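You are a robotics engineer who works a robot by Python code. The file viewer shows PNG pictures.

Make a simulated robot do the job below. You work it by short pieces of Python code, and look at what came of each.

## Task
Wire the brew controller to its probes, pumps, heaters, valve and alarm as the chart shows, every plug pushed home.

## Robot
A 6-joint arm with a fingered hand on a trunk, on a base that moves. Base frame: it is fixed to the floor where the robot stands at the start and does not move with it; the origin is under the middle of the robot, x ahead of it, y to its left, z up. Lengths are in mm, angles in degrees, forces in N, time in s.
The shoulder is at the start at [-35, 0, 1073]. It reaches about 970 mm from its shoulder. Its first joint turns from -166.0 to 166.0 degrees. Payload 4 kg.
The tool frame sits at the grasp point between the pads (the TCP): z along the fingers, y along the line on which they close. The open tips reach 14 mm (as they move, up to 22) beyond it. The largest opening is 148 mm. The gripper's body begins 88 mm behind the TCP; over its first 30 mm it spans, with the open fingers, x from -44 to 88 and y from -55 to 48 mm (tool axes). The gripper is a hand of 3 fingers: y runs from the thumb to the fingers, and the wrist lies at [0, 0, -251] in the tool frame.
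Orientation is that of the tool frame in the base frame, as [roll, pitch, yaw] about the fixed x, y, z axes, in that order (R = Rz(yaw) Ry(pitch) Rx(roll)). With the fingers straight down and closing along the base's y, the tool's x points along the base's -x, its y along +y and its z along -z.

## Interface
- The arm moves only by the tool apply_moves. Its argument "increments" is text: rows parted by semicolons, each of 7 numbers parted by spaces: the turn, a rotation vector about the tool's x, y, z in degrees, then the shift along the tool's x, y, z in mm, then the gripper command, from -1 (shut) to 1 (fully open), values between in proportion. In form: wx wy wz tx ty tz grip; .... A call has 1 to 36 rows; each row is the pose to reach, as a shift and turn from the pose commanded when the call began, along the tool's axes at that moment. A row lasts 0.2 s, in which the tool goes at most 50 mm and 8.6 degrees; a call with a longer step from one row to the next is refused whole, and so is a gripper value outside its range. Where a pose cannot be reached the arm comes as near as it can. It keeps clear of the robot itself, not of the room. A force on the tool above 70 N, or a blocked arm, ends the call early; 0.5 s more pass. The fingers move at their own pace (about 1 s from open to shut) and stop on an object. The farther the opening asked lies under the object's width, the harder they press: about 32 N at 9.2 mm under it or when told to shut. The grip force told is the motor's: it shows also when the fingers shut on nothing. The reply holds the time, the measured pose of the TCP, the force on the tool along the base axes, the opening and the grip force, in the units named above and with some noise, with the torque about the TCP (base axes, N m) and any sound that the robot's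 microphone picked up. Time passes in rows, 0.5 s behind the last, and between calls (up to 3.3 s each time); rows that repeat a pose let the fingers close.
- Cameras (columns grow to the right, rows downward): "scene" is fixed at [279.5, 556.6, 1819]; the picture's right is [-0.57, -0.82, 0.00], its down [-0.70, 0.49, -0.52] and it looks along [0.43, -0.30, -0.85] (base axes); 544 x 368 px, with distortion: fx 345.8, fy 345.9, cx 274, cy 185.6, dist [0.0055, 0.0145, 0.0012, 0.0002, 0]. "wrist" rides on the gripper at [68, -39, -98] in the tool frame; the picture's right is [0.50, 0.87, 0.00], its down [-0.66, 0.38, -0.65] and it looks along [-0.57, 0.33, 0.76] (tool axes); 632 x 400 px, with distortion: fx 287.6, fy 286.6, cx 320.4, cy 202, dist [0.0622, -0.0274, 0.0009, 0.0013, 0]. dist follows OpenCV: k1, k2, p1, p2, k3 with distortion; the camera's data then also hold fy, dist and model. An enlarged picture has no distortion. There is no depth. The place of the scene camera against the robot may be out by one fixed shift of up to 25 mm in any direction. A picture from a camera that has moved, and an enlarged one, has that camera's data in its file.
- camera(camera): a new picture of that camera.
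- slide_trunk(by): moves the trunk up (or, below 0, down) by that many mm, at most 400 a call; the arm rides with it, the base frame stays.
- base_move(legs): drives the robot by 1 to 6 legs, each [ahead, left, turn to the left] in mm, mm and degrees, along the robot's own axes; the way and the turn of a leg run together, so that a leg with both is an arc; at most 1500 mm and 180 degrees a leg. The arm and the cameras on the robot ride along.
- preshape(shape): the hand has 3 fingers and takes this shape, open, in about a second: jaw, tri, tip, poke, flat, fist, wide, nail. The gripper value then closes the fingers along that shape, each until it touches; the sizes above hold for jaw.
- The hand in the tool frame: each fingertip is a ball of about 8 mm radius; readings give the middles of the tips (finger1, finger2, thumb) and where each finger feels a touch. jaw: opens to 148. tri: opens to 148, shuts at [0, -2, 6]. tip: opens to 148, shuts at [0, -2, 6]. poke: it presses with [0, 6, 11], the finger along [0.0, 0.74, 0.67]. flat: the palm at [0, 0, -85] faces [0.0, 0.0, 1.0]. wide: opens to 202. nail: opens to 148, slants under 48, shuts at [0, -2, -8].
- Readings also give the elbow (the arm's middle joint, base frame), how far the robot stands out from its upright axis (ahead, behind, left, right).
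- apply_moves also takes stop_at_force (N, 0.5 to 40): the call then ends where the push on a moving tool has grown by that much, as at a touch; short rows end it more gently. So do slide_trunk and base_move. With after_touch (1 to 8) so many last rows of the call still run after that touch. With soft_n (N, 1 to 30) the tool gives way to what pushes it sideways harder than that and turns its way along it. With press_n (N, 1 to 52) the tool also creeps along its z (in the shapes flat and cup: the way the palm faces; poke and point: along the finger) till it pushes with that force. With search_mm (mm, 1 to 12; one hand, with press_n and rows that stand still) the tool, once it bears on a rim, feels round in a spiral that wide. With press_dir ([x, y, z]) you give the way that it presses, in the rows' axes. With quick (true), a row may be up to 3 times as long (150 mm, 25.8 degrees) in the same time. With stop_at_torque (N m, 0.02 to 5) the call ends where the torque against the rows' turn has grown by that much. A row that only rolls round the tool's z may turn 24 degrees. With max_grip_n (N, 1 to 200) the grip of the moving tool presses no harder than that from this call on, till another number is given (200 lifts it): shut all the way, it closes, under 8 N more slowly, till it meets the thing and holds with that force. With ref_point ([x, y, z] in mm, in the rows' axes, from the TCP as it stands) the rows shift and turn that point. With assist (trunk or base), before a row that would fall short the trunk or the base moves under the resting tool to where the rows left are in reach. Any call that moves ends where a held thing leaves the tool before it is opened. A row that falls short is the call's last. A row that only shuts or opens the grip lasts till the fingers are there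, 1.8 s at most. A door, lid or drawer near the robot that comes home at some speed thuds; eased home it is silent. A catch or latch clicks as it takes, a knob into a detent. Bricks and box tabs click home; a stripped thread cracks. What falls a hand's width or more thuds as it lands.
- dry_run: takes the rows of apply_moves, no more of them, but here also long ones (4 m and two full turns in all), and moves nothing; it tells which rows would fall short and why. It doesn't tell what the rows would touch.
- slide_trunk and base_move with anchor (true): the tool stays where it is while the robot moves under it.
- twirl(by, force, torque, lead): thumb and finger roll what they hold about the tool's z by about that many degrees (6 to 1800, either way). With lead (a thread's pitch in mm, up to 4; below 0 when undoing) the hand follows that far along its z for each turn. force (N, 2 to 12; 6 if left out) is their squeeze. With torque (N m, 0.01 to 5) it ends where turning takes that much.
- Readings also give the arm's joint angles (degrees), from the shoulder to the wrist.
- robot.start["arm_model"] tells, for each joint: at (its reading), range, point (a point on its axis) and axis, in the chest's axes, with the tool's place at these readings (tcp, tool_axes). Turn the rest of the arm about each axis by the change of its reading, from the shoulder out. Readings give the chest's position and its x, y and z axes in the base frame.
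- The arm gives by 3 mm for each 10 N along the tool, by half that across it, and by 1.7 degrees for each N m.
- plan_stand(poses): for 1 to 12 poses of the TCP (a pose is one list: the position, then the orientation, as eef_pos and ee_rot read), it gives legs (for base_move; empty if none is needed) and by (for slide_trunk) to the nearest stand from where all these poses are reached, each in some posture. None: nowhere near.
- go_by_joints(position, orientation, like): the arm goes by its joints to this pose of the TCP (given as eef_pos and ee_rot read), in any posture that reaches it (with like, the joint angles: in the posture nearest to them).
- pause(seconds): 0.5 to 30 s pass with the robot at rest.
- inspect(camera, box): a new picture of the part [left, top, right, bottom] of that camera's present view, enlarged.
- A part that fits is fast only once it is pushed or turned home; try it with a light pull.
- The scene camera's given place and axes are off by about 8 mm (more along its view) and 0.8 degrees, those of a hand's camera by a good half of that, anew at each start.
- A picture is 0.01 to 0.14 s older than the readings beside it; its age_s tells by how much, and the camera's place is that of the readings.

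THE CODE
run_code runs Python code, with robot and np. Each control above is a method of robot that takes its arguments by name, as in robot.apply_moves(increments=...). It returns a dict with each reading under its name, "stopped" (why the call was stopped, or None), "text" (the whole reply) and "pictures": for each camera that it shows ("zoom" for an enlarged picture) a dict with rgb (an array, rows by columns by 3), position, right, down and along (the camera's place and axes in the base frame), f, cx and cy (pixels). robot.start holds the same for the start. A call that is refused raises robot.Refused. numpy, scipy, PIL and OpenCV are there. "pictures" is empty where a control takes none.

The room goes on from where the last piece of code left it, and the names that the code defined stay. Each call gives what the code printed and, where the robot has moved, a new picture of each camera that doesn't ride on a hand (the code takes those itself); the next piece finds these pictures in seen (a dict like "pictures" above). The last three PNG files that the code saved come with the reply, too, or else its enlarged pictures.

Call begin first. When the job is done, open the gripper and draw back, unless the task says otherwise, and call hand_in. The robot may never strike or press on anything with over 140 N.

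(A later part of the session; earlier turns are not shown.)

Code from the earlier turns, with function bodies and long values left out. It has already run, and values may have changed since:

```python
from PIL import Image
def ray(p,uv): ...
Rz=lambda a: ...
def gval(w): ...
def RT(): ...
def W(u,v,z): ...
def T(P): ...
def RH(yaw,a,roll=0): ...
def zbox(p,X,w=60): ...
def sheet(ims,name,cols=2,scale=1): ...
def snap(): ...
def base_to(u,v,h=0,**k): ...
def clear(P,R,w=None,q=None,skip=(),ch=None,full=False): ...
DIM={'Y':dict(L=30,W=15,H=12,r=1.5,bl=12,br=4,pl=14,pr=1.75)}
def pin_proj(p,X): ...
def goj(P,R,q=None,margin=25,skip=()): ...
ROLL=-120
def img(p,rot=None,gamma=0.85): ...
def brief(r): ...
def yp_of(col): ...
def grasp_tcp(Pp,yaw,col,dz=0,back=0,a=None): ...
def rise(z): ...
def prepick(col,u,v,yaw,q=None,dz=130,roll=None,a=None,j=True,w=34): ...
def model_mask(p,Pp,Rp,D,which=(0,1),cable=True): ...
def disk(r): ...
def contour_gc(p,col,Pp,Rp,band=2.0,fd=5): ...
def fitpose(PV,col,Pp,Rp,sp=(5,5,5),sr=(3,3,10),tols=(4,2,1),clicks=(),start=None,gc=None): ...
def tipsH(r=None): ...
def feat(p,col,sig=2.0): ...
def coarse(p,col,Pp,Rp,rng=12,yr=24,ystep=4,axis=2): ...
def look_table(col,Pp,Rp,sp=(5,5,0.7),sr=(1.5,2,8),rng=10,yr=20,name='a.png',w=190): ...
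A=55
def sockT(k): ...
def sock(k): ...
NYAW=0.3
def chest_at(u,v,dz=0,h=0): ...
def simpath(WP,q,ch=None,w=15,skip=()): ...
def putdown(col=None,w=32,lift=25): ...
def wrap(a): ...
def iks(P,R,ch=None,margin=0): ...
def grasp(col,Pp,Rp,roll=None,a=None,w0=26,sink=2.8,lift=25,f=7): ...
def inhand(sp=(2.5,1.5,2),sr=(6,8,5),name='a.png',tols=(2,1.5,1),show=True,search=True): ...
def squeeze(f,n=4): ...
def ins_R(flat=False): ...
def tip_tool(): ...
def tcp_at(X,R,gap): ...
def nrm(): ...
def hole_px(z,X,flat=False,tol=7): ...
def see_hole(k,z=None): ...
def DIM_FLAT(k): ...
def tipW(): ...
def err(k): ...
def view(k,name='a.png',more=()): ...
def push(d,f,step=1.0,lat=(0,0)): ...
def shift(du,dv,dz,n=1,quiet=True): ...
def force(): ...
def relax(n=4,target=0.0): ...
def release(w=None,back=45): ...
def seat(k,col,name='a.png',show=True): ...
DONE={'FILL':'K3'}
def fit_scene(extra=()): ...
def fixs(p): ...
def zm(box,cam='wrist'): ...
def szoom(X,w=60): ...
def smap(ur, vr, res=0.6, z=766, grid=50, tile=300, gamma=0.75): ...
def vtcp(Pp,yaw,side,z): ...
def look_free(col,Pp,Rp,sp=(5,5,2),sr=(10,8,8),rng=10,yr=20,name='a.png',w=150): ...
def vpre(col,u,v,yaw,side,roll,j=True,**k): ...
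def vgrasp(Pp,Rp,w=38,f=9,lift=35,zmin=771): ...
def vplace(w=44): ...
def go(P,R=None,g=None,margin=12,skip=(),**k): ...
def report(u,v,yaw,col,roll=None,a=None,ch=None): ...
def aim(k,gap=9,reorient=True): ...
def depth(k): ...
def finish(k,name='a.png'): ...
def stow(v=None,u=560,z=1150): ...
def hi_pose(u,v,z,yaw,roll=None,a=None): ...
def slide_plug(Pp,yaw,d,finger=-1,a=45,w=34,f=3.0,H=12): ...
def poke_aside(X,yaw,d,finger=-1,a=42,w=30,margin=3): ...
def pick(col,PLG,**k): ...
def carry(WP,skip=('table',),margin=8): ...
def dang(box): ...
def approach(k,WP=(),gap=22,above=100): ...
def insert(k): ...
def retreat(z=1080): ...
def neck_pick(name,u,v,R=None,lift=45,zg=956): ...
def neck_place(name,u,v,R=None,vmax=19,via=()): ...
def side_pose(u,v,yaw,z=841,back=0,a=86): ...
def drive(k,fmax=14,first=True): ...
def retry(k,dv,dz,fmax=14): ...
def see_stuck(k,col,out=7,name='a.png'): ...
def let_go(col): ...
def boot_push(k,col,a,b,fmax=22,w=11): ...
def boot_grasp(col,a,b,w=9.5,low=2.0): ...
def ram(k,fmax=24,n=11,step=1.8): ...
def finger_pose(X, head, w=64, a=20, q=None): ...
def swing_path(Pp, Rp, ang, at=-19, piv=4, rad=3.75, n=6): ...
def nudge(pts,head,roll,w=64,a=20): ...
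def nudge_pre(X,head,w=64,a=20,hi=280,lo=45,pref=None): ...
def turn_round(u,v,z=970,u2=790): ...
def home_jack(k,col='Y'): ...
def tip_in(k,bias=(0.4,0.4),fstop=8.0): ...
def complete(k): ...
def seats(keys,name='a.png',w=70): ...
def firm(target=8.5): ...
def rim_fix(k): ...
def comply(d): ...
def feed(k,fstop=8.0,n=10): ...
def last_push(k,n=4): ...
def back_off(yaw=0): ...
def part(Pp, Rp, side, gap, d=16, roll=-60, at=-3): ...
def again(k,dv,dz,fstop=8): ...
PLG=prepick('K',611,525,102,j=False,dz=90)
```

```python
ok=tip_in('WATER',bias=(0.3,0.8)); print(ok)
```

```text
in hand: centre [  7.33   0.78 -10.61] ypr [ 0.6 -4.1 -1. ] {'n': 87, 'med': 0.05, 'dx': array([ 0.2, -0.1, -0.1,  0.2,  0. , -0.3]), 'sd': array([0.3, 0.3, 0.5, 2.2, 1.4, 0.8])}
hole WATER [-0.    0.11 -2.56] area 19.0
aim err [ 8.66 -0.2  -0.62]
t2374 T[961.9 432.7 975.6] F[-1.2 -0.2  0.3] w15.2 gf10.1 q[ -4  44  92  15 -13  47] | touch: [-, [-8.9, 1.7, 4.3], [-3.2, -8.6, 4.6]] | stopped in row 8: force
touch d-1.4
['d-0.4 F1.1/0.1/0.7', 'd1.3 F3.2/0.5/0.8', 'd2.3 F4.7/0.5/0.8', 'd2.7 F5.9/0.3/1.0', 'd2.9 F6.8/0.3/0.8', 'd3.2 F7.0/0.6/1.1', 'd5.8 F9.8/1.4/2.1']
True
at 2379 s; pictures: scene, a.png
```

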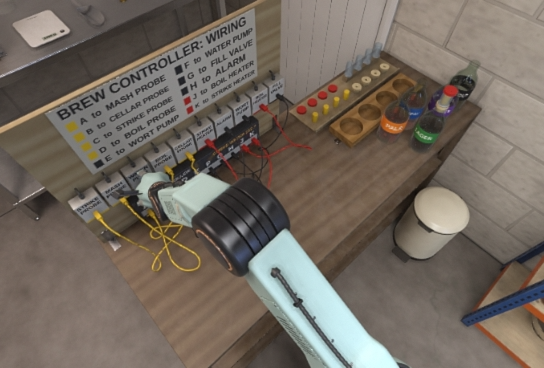

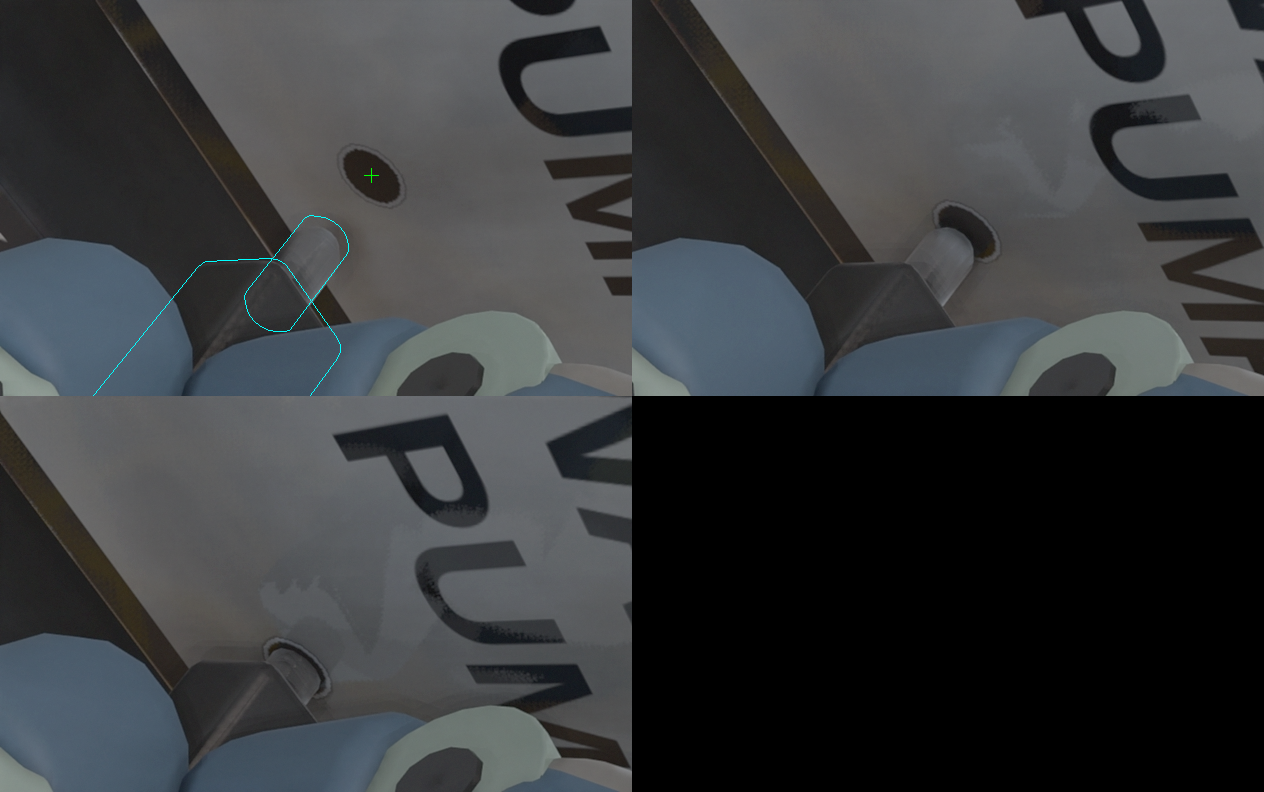

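```python
print(complete('WATER'))
```

```text
['d7.6 F9.8/0.4/1.4', 'd9.0 F8.0/1.1/1.6 SNAP', 'd10.4 F9.3/0.9/1.8', 'd11.0 F11.4/-0.7/0.5']
pull [2.6 0.7 0.3] depth 8.0
t2392 T[ 939.2  432.6 1007.7] F[ 1.2  0.5 -0.2] w29.1 gf0.1 q[ -4  38  98  17 -13  46]
seat gap 0.2 [ 1.  -1.   6.3] {'n': 244, 'med': 0.12, 'dx': array([-0.2,  0.1,  1.3,  6.3, -0.9,  0.8]), 'sd': array([0.4, 0.3, 0.5, 2. , 1. , 0.6])}
True
at 2393 s; pictures: scene, c.png
```

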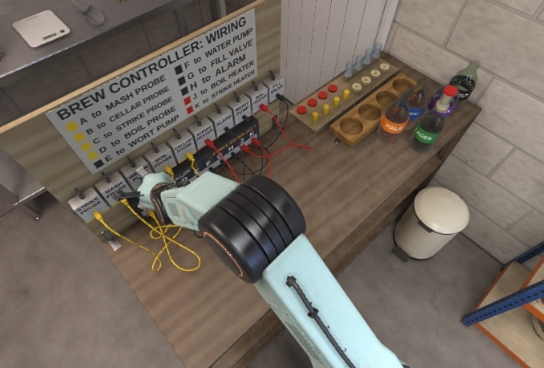

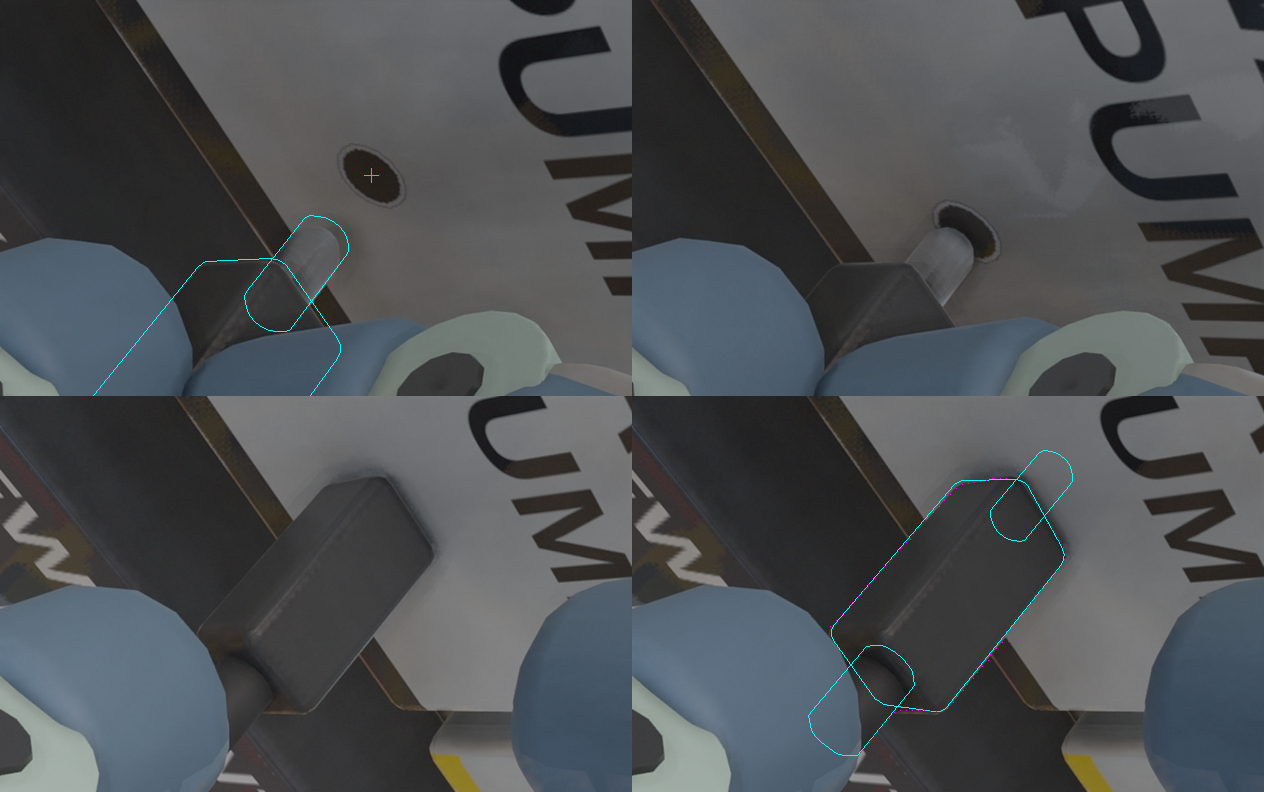

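```python
def graze(v,keys,w=70,z=1015,u=950):
    go(W(u-25,v,z+15),RH(0,A,ROLL),g=gval(12),margin=6,quiet=True); go(W(u,v,z),RH(0,A,ROLL),margin=6,quiet=True,hold_n=1)
    p=snap(); out=[]
    for k in keys:
        col=DONE[k]; D=DIM[col]; Pp=sock(k)-nrm()*D['L']/2; Rp=RT()@Rz(NYAW); zz=zm(zbox(p,Pp,w if len(k)>1 else w*0.62))
        Rq,sh,sc=coarse(zz,col,Pp,Rp,5,0,4,axis=1); o,d=ray(zz,pin_proj(zz,Pp[None])[0]+sh); st=(o+d*np.linalg.norm(Pp-o),Rq)
        try:
            a,b,S,info=fitpose([zz],col,Pp,Rp,sp=(3,2,0.3),sr=(20,3,3),tols=(2.5,1.5,1),start=st); print(k,'gap %.1f'%((Pp-a)@nrm()),info['n'],info['med'])
        except Exception as e: print(k,'fit failed',e)
        im=img(zz,False,0.65); out.append(im); VER[k]=im
    go(W(u-25,v,z+15),RH(0,A,ROLL),margin=6,quiet=True)
    return out,img(p,False,0.65)
VER={}
o1,p1=graze(555,['STRIKEP']); o2,p2=graze(470,['MASH','A']); o3,p3=graze(400,['WATER','B']); o4,p4=graze(335,['BOILP','C','D'])
sheet(o1+o2+o3+o4,'a.png'); sheet([p1,p2,p3,p4],'b.png')
```

```text
STRIKEP gap 1.0 395 0.04
MASH gap 0.8 410 0.06
A gap 0.7 372 0.05
WATER gap 1.1 326 0.34
B gap 0.5 393 0.04
BOILP gap 1.4 404 0.07
C gap 1.0 305 0.04
D gap 0.9 203 0.07
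at 2404 s; pictures: scene, a.png, b.png
```

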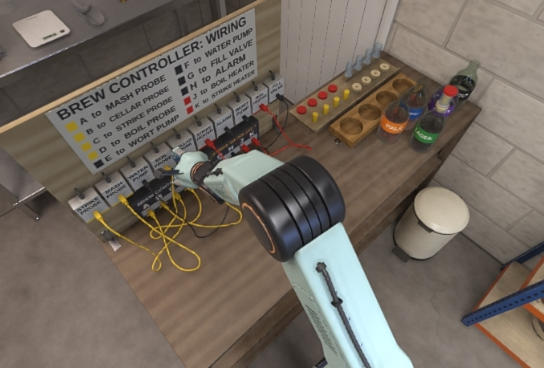

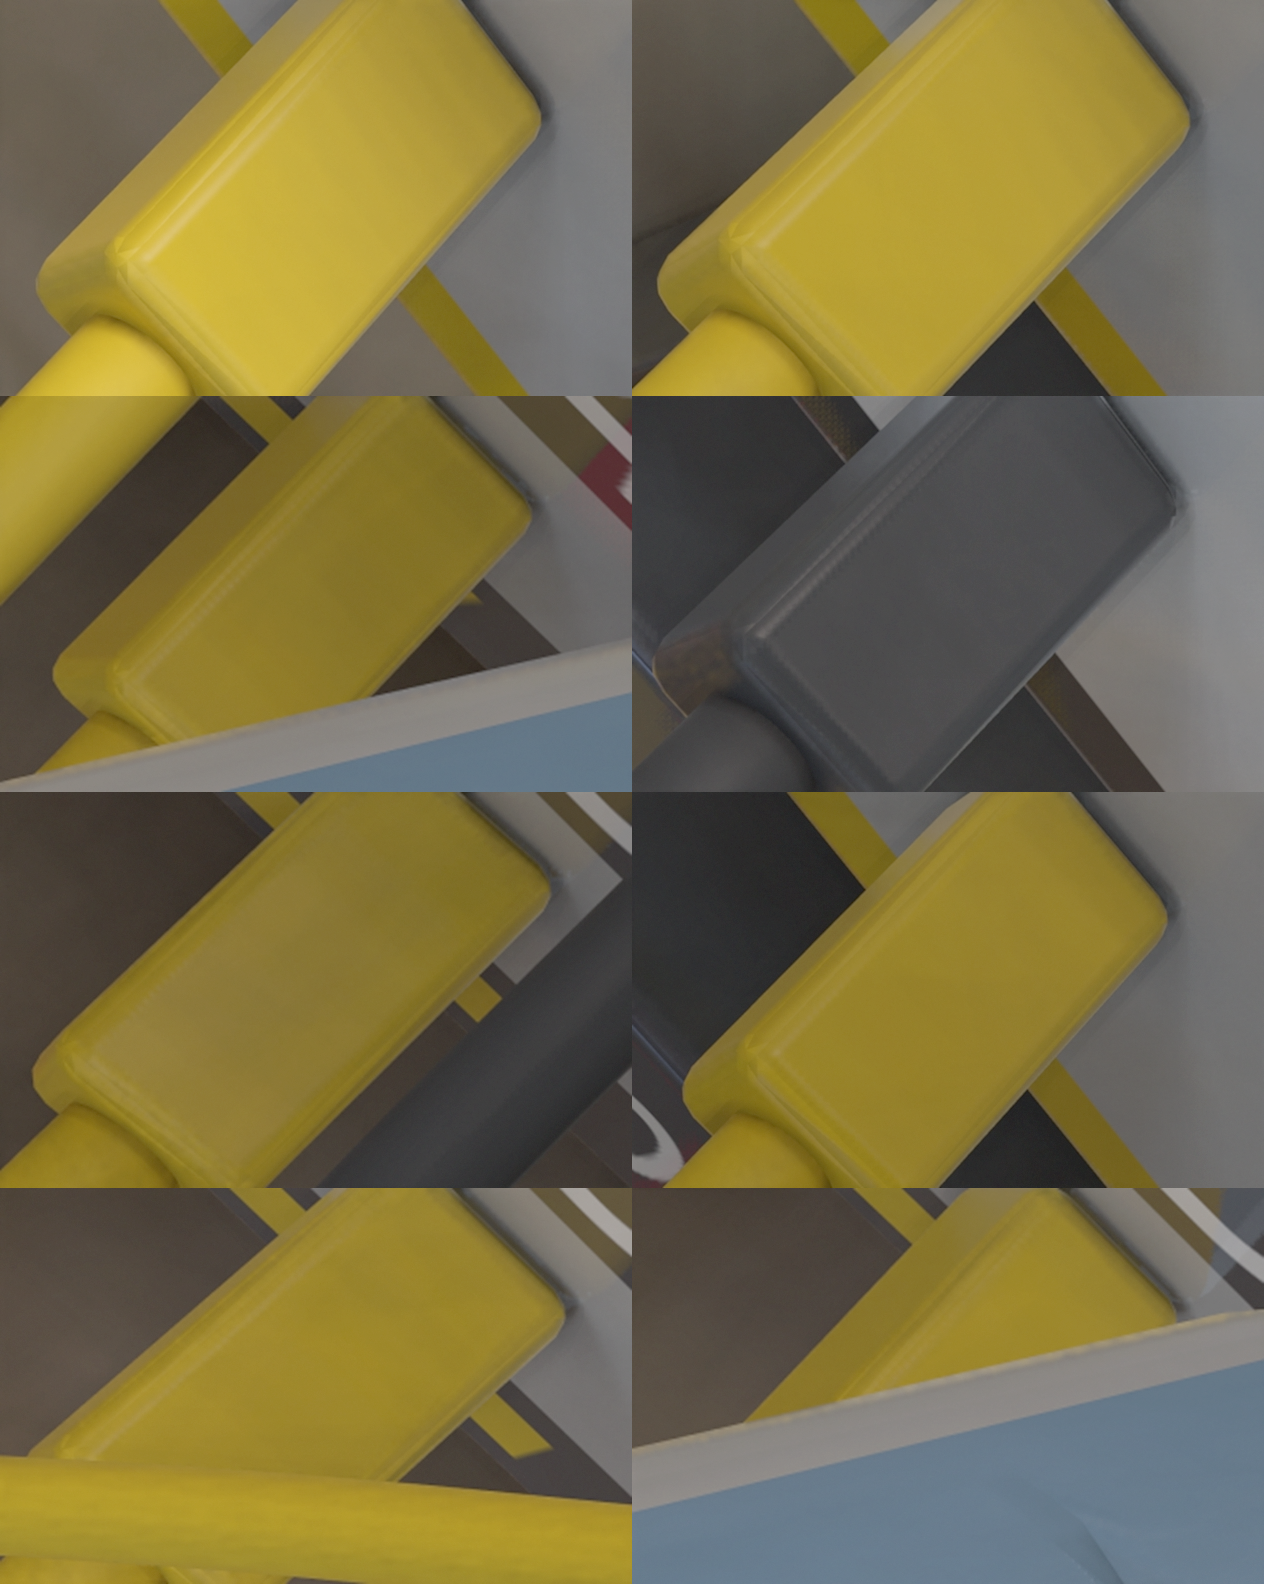

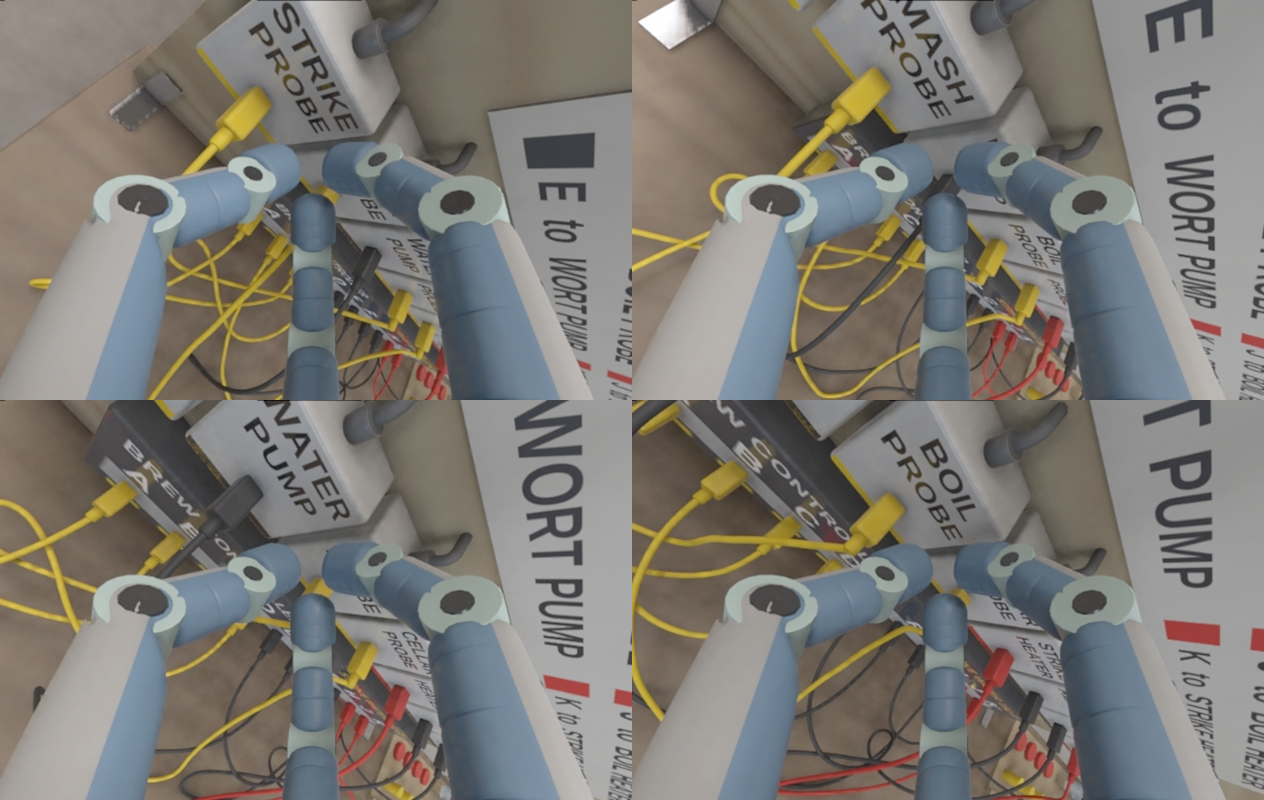

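```python
back_off(); base_to(228,180)
o1,p1=graze(240,['CELLAR','E']); o2,p2=graze(185,['STRIKEH','F']); o3,p3=graze(125,['ALARM','G']); o4,p4=graze(70,['H'])
sheet(o1+o2+o3+o4,'a.png')
```

```text
base [232.  177.8   0.2] None t2409 T[ 780.4  135.4 1091.1] F[0. 0. 0.] w12.0 gf0.0 q[  7  13 133 -14 -29  69]
CELLAR gap 1.3 398 0.06
E gap 0.4 383 0.08
STRIKEH gap -0.3 396 0.05
F gap -1.4 387 0.09
ALARM gap -0.1 336 0.05
G gap -1.5 392 0.03
H gap -1.1 394 0.09
at 2422 s; pictures: scene, a.png
```

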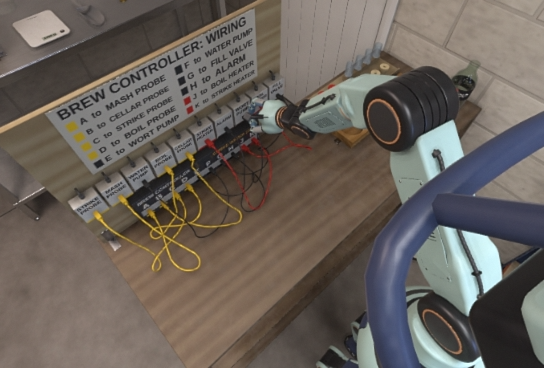

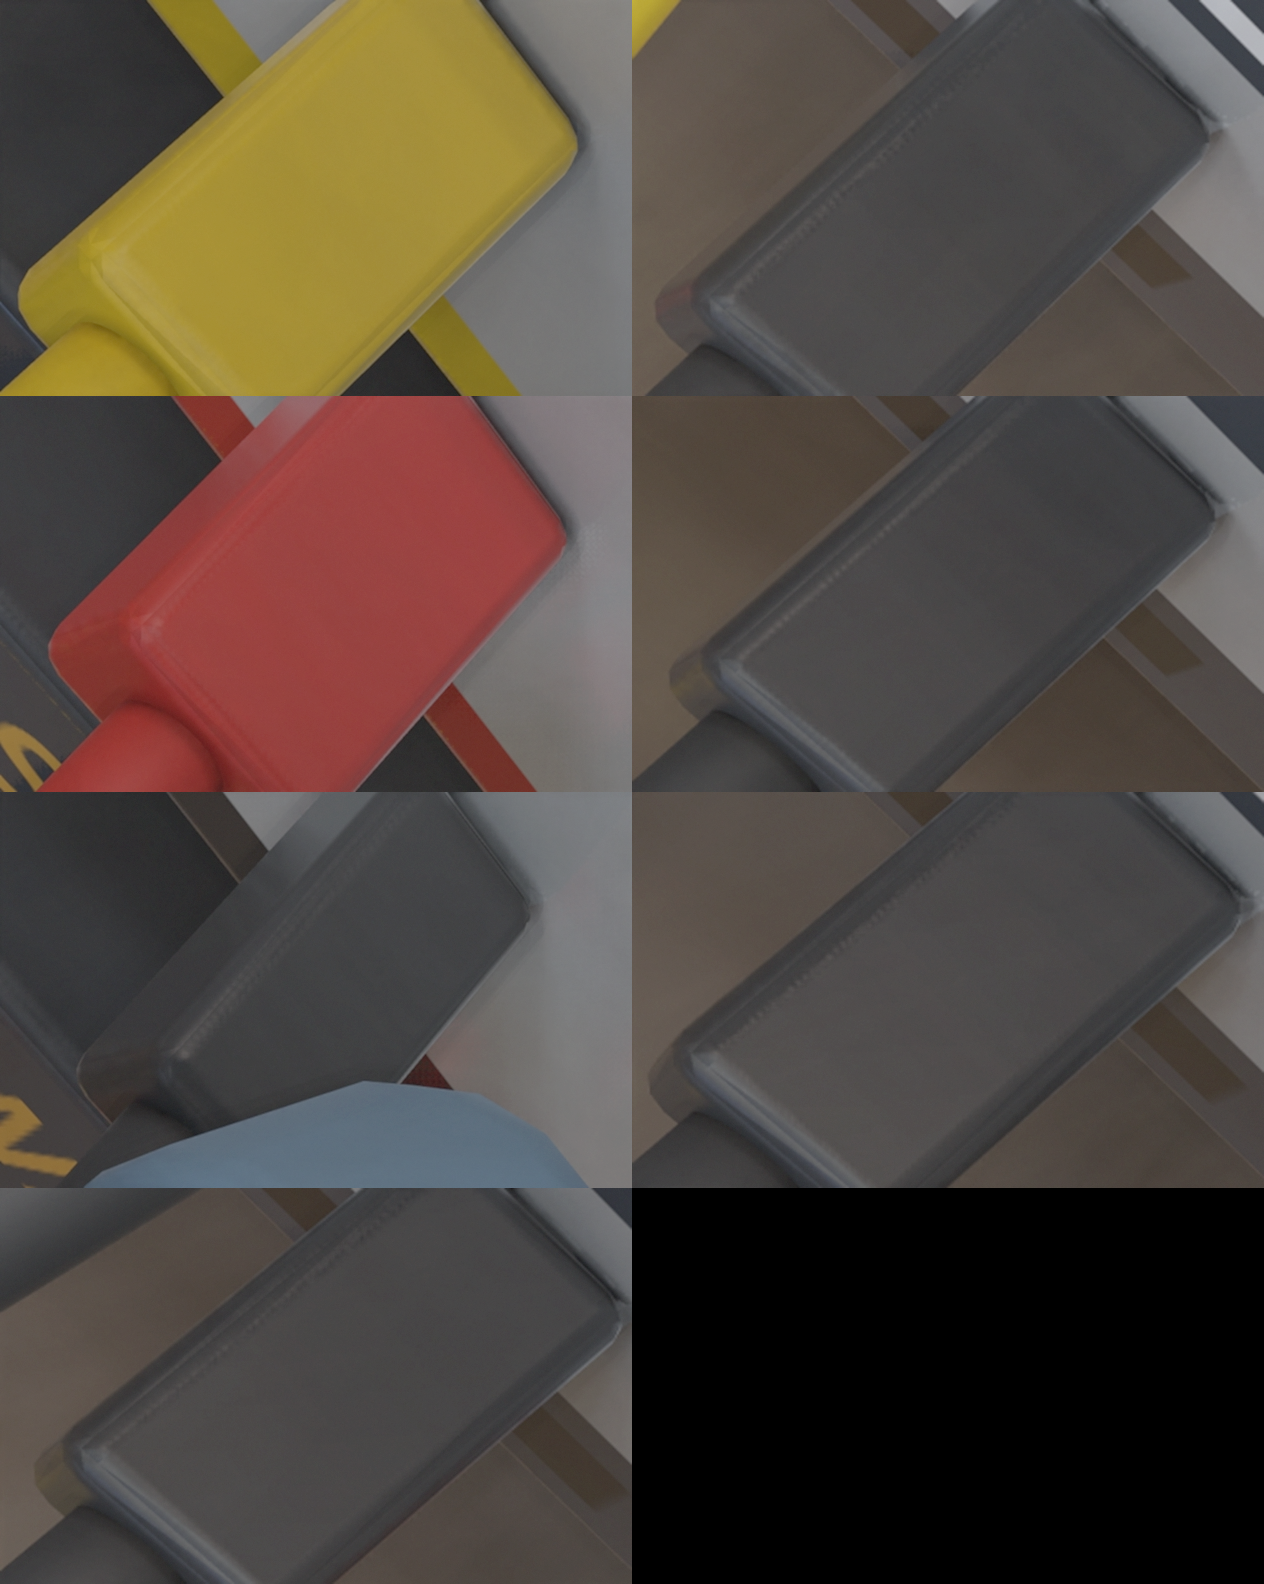

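```python
back_off(); base_to(228,0)
o1,p1=graze(30,['WORT','J'],w=90); o2,p2=graze(-35,['BOILH','K'],w=90); o3,p3=graze(-110,['FILL'],w=90)
sheet(o1+o2+o3+[p2],'a.png')
```

```text
base [225.6  -1.1  -0.1] None t2427 T[ 771.   -77.  1092.1] F[-0.2  0.   0.1] w12.0 gf0.0 q[ 13  13 133 -24 -29  75]
WORT gap 0.1 391 0.08
J gap 0.4 439 0.05
BOILH gap 1.2 386 0.09
K gap 0.4 455 0.04
Traceback (most recent call last):
  File "code288", line 2, in <module>
    o1,p1=graze(30,['WORT','J'],w=90); o2,p2=graze(-35,['BOILH','K'],w=90); o3,p3=graze(-110,['FILL'],w=90)
                                                                                  ~~~~~^^^^^^^^^^^^^^^^^^^^
  File "code286", line 5, in graze
    col=DONE[k]; D=DIM[col]; Pp=sock(k)-nrm()*D['L']/2; Rp=RT()@Rz(NYAW); zz=zm(zbox(p,Pp,w if len(k)>1 else w*0.62))
                   ~~~^^^^^
KeyError: 'K3'
at 2437 s; pictures: scene, 3418_zoom.png, 3424_zoom.png, 3425_zoom.png
```

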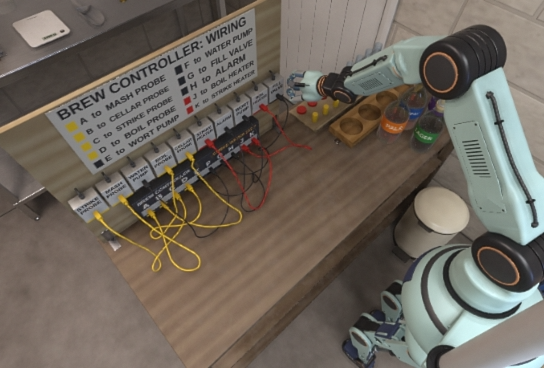

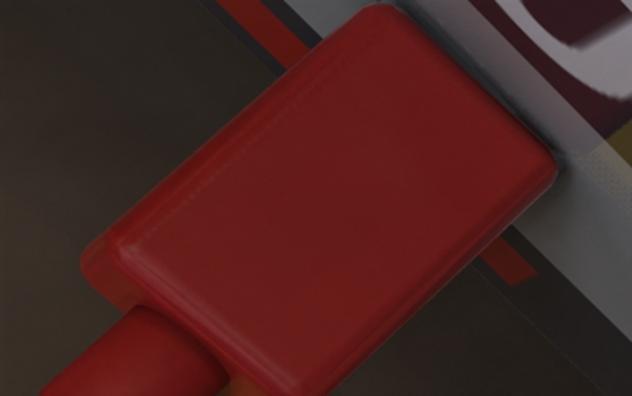

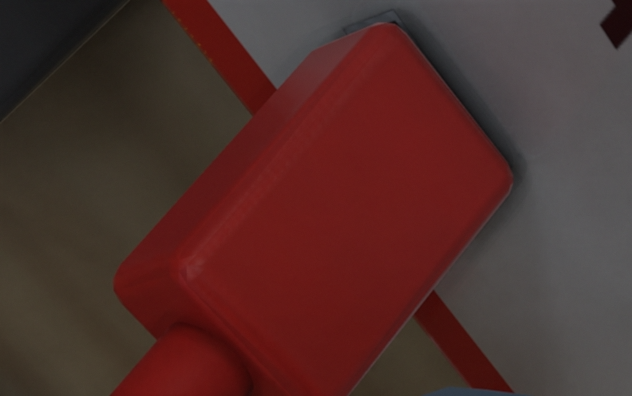

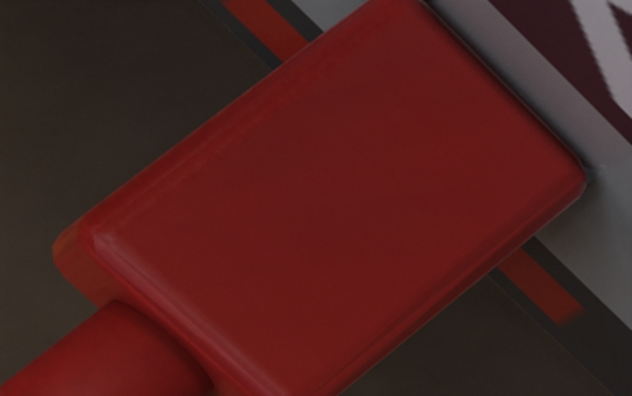

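```python
DONE['FILL']='K'; print(DONE)
o3,p3=graze(-110,['FILL'],w=90); sheet([VER['WORT']]+o3+[p3],'a.png')
print(T(snap()['position']))
best=[]
for a in (25,35,45,55):
  for roll in (-150,-135,-120):
    for yaw in (-20,0):
      for z in (1010,1030):
        for u in range(940,1000,5):
          R=RH(yaw,a,roll); P=W(u,0,z); c=clear(P,R,12)
          cam=T(P+R@np.array([68,-39,-98.]))
          if c[0]>8: best.append((round(float(np.degrees(np.arctan2(994-cam[0],cam[2]-972))),1),a,roll,yaw,z,u,cam.round().tolist(),c))
best.sort(key=lambda x:abs(x[0])); 
for b in best[:10]: print(b)
```

```text
{'FILL': 'K', 'G': 'K', 'H': 'K', 'J': 'R', 'BOILH': 'R', 'ALARM': 'K', 'K': 'R', 'D': 'Y', 'C': 'Y', 'STRIKEP': 'Y', 'BOILP': 'Y', 'A': 'Y', 'MASH': 'Y', 'E': 'K', 'WORT': 'K', 'F': 'K', 'STRIKEH': 'R', 'B': 'Y', 'CELLAR': 'Y', 'WATER': 'K'}
FILL gap 0.3 416 0.07
[ 876.05  -47.76 1114.89]
(5.7, 25, -120, -20, 1030, 960, [978.0, 66.0, 1135.0], (11.6, 'panel'))
(7.4, 25, -120, -20, 1030, 955, [973.0, 66.0, 1135.0], (16.6, 'panel'))
(8.4, 25, -120, -20, 1010, 955, [973.0, 66.0, 1115.0], (10.1, 'panel'))
(9.1, 25, -120, -20, 1030, 950, [968.0, 66.0, 1135.0], (21.4, 'panel'))
(10.3, 25, -120, -20, 1010, 950, [968.0, 66.0, 1115.0], (15.1, 'panel'))
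(10.8, 25, -135, -20, 1030, 960, [964.0, 79.0, 1127.0], (10.8, 'panel'))
(10.8, 25, -120, -20, 1030, 945, [963.0, 66.0, 1135.0], (25.5, 'panel'))
(11.7, 35, -120, -20, 1030, 960, [961.0, 72.0, 1133.0], (11.9, 'panel'))
(12.3, 25, -120, -20, 1010, 945, [963.0, 66.0, 1115.0], (20.1, 'panel'))
(12.5, 25, -135, -20, 1030, 955, [959.0, 79.0, 1127.0], (15.8, 'panel'))
at 2440 s; pictures: scene, a.png
```

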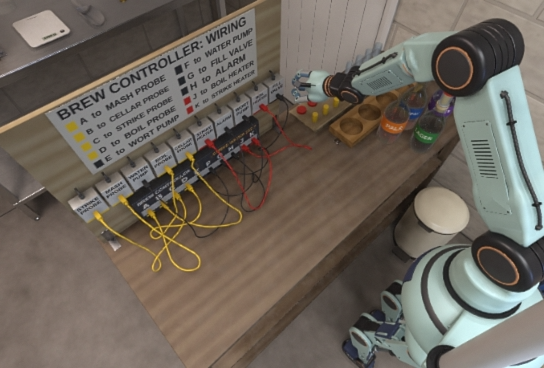

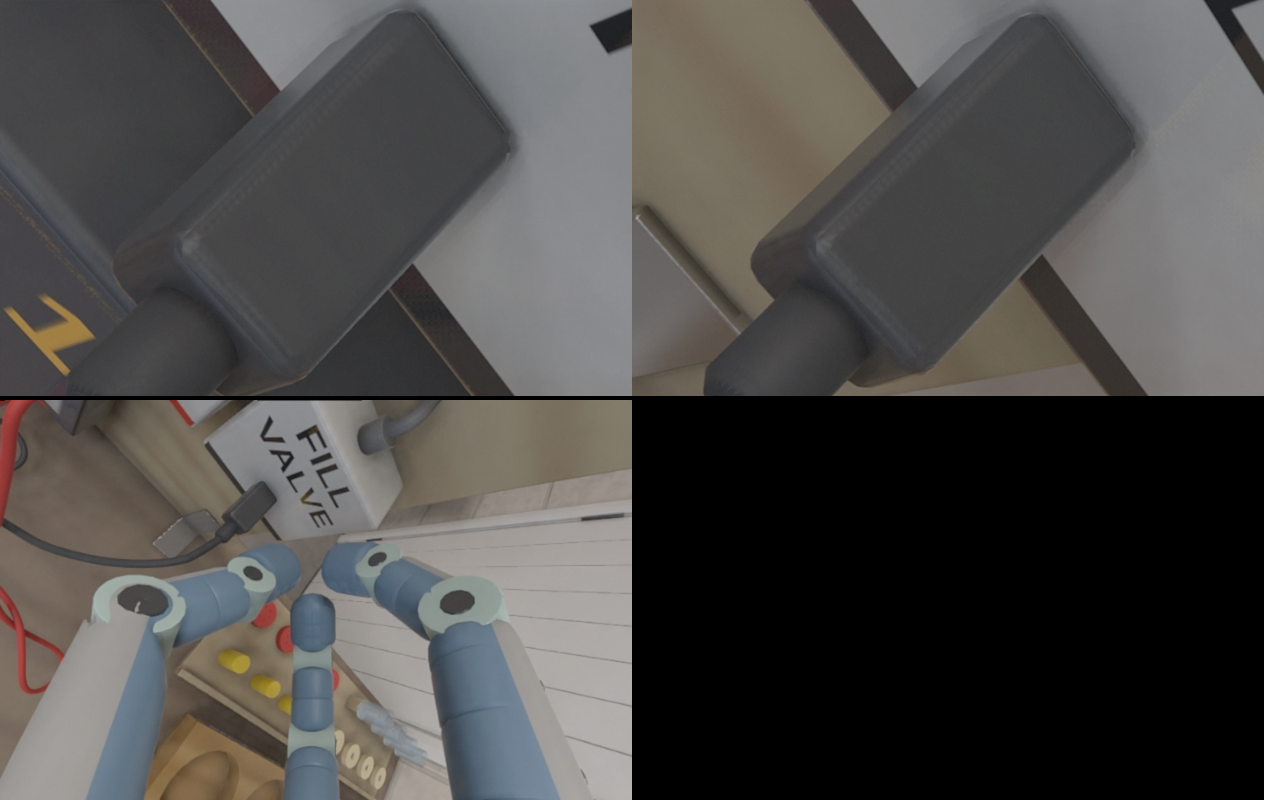

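```python
back_off()
RG=RH(-20,25,-120)
for v in (-140,-60,0,80,160):
    for (u,z) in ((950,1030),(860,1070)):
        P=W(u,v,z); print(v,u,[(q.round().astype(int).tolist(),clear(P,RG,12,q)) for q in iks(P,RG)])
```

```text
-140 950 [([9, 46, 64, -6, 41, 75], (29.2, 'board'))]
-140 860 [([11, 29, 88, -6, 33, 73], (118.8, 'panel'))]
-60 950 [([2, 44, 67, -11, 40, 85], (21.4, 'panel'))]
-60 860 [([2, 28, 90, -13, 34, 87], (116.7, 'panel'))]
0 950 [([-3, 45, 67, -15, 42, 93], (21.4, 'panel'))]
0 860 [([-4, 28, 90, -18, 35, 97], (116.7, 'panel')), ([-4, 28, 90, 162, -35, -83], (116.7, 'panel'))]
80 950 [([-11, 46, 63, -19, 45, 101], (21.4, 'panel')), ([-11, 46, 63, 161, -45, -79], (21.4, 'panel'))]
80 860 [([-12, 30, 87, -23, 39, 108], (116.7, 'panel')), ([-12, 30, 87, 157, -39, -72], (116.7, 'panel'))]
160 950 [([-18, 50, 56, -21, 51, 108], (21.4, 'panel')), ([-18, 50, 56, 159, -51, -72], (21.4, 'panel'))]
160 860 [([-20, 33, 81, -26, 44, 116], (116.7, 'panel')), ([-20, 33, 81, 154, -44, -64], (116.7, 'panel'))]
at 2442 s; pictures: scene
```

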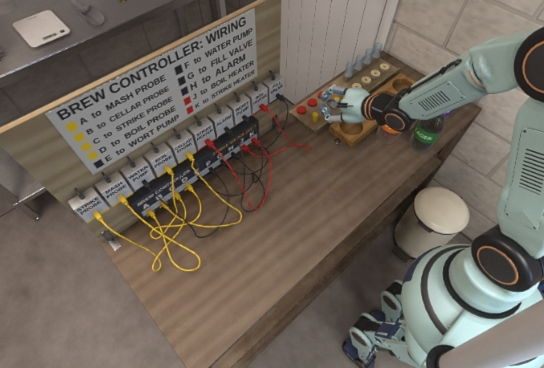

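```python
P=W(850,-60,1075); goj(P,RG,[q for q in iks(P,RG) if q[4]>0][0])
def edge(v,keys,u=952,z=1030):
    go(W(u,v,z),RG,margin=8,quiet=True,hold_n=1); p=snap(); out=[]
    for k in keys:
        X=sock(k)-nrm()*7; w=62 if len(k)>1 else 36
        zz=zm(zbox(p,X,w)); im=img(zz,False,0.7); VER[k+'_e']=im; out.append(im)
    return out,img(p,False,0.7)
o0,p0=edge(-140,['FILL']); o1,p1=edge(-72,['BOILH']); o2,p2=edge(-10,['WORT','K','J'])
sheet(o0+o1+o2+[p1],'a.png')
```

```text
goj [  2.  26.  92. -13.  33.  87.] (127.6, 'panel') t2444 T[ 849.9  -59.3 1075.5] F[0.  1.  0.2] w12.0 gf0.0 q[  2  26  92 -13  34  87]
at 2449 s; pictures: scene, a.png
```

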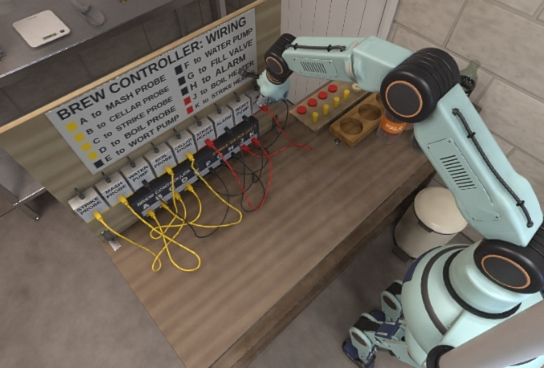

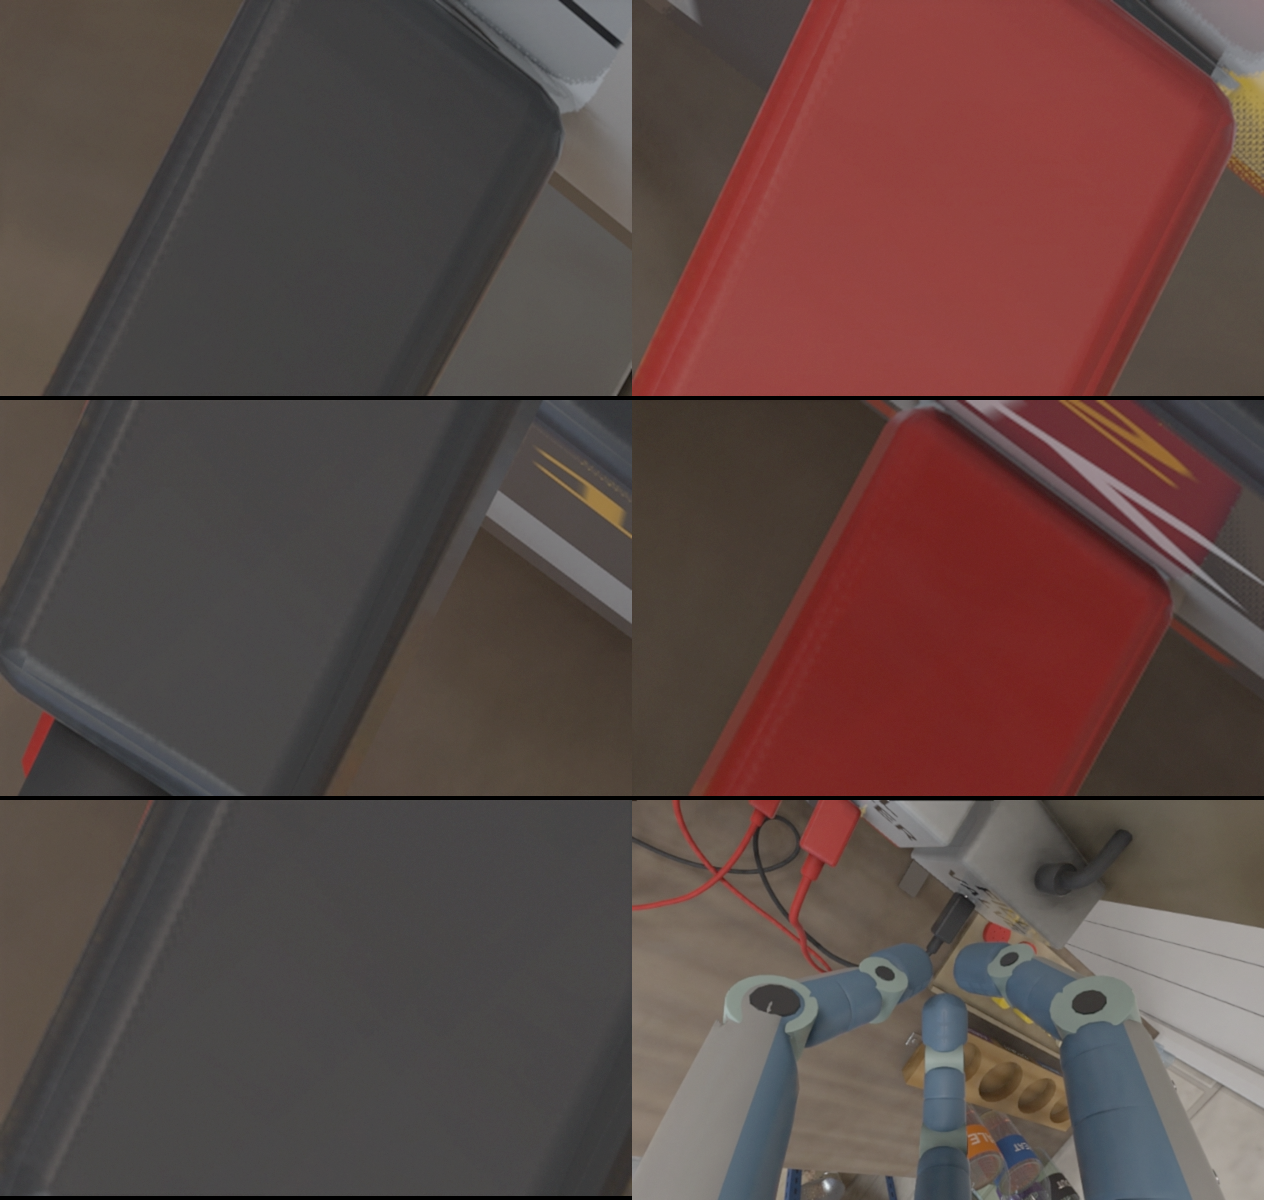

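```python
def edge1(k,dv=-25,u=957,z=1030,w=70):
    v=T(sock(k))[1]+dv; go(W(u,v,z),RG,margin=8,quiet=True,hold_n=1); p=snap()
    zz=zm(zbox(p,sock(k)-nrm()*5,w)); EZ[k]=zz; return img(zz,False,0.7)
EZ={}
ims=[edge1('BOILH'),edge1('BOILH',10),edge1('WORT'),edge1('ALARM')]
a=edge1('STRIKEH',u=952); b=edge1('STRIKEH',10,u=952) if iks(W(952,221,1030),RG) else a
sheet([ims[0],ims[1],a,b,ims[2],ims[3]],'a.png')
```

```text
at 2458 s; pictures: scene, a.png
```

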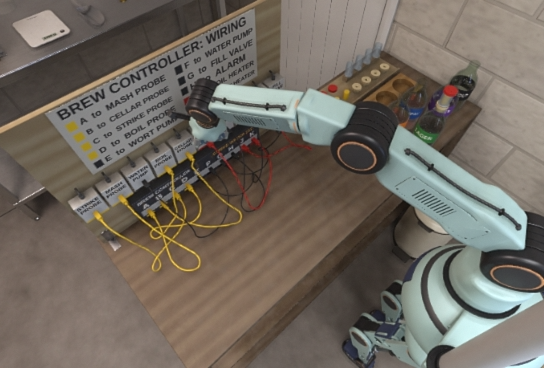

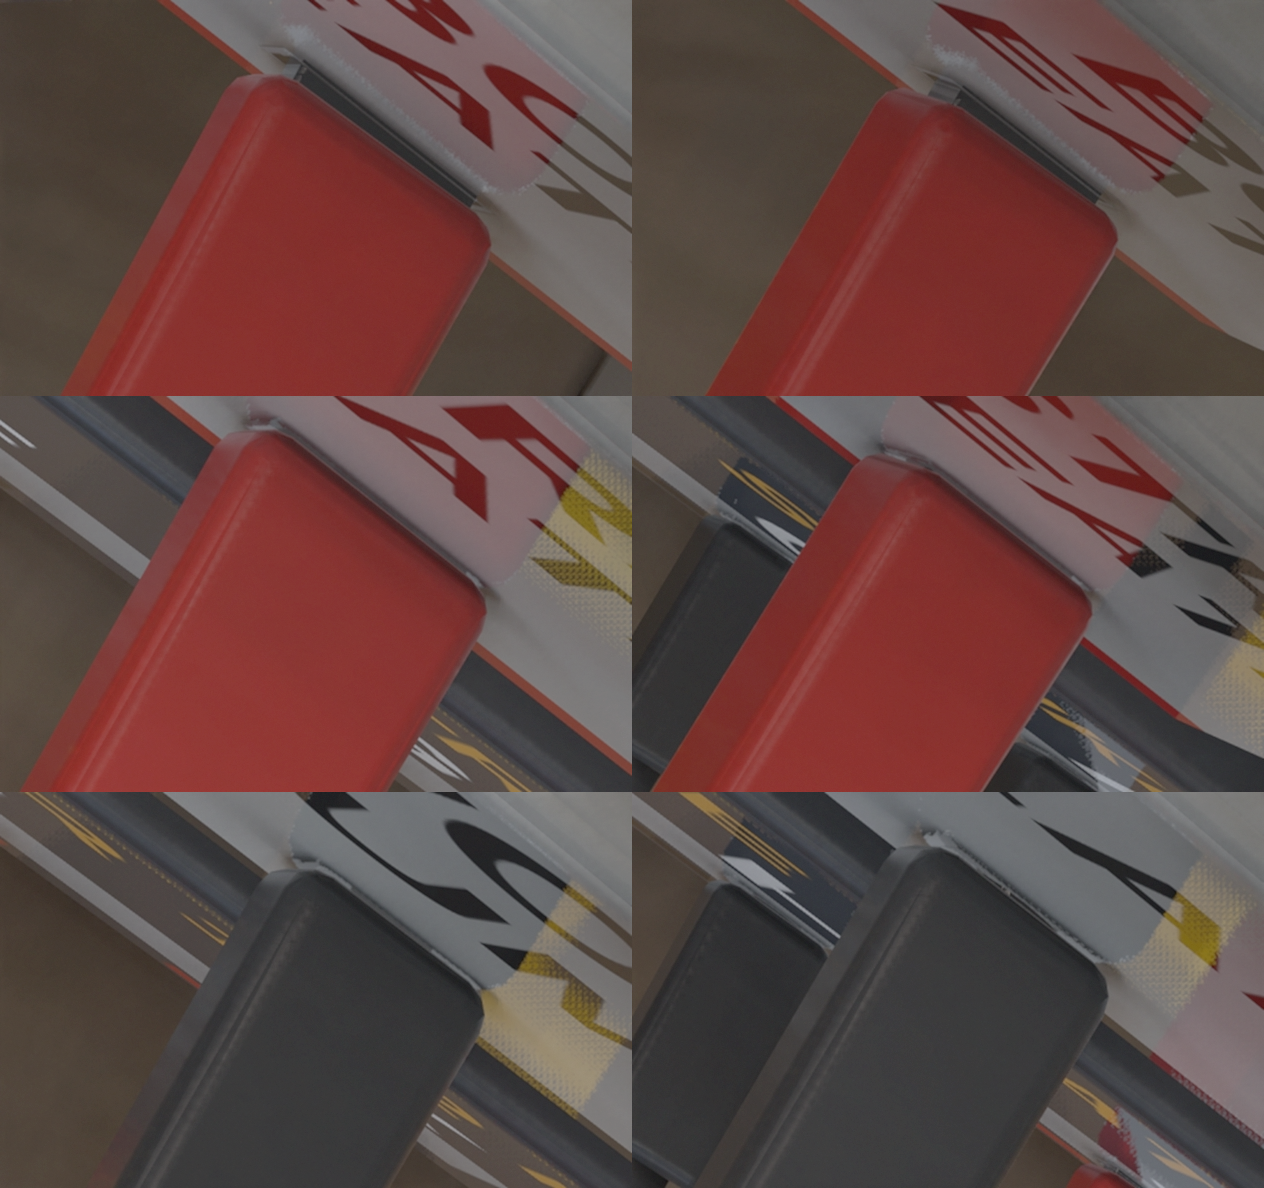

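```python
UP=[k for k in DONE if len(k)>1]
def edge2(k,u=957,z=1030):
    vs=T(sock(k))[1]
    if len(k)>1: return edge1(k,-22,u,z)
    best=None
    for dv in range(-45,16,3):
        los=vs+0.448*(dv+66); d=min(abs(los-T(sock(j))[1]) for j in UP); sc=min(d,26)-0.06*abs(dv+25)
        if best is None or sc>best[0]: best=(sc,dv)
    return edge1(k,best[1],u,z,w=38)
from PIL import ImageDraw
def lab(im,t):
    im=im.copy() if hasattr(im,'convert') else Image.fromarray(im); ImageDraw.Draw(im).text((6,6),t,fill=(0,255,255)); return im
ks=['G','H','J','K','FILL']; ims=[lab(edge2(k),k) for k in ks]; sheet(ims,'a.png')
```

```text
at 2465 s; pictures: scene, a.png
```

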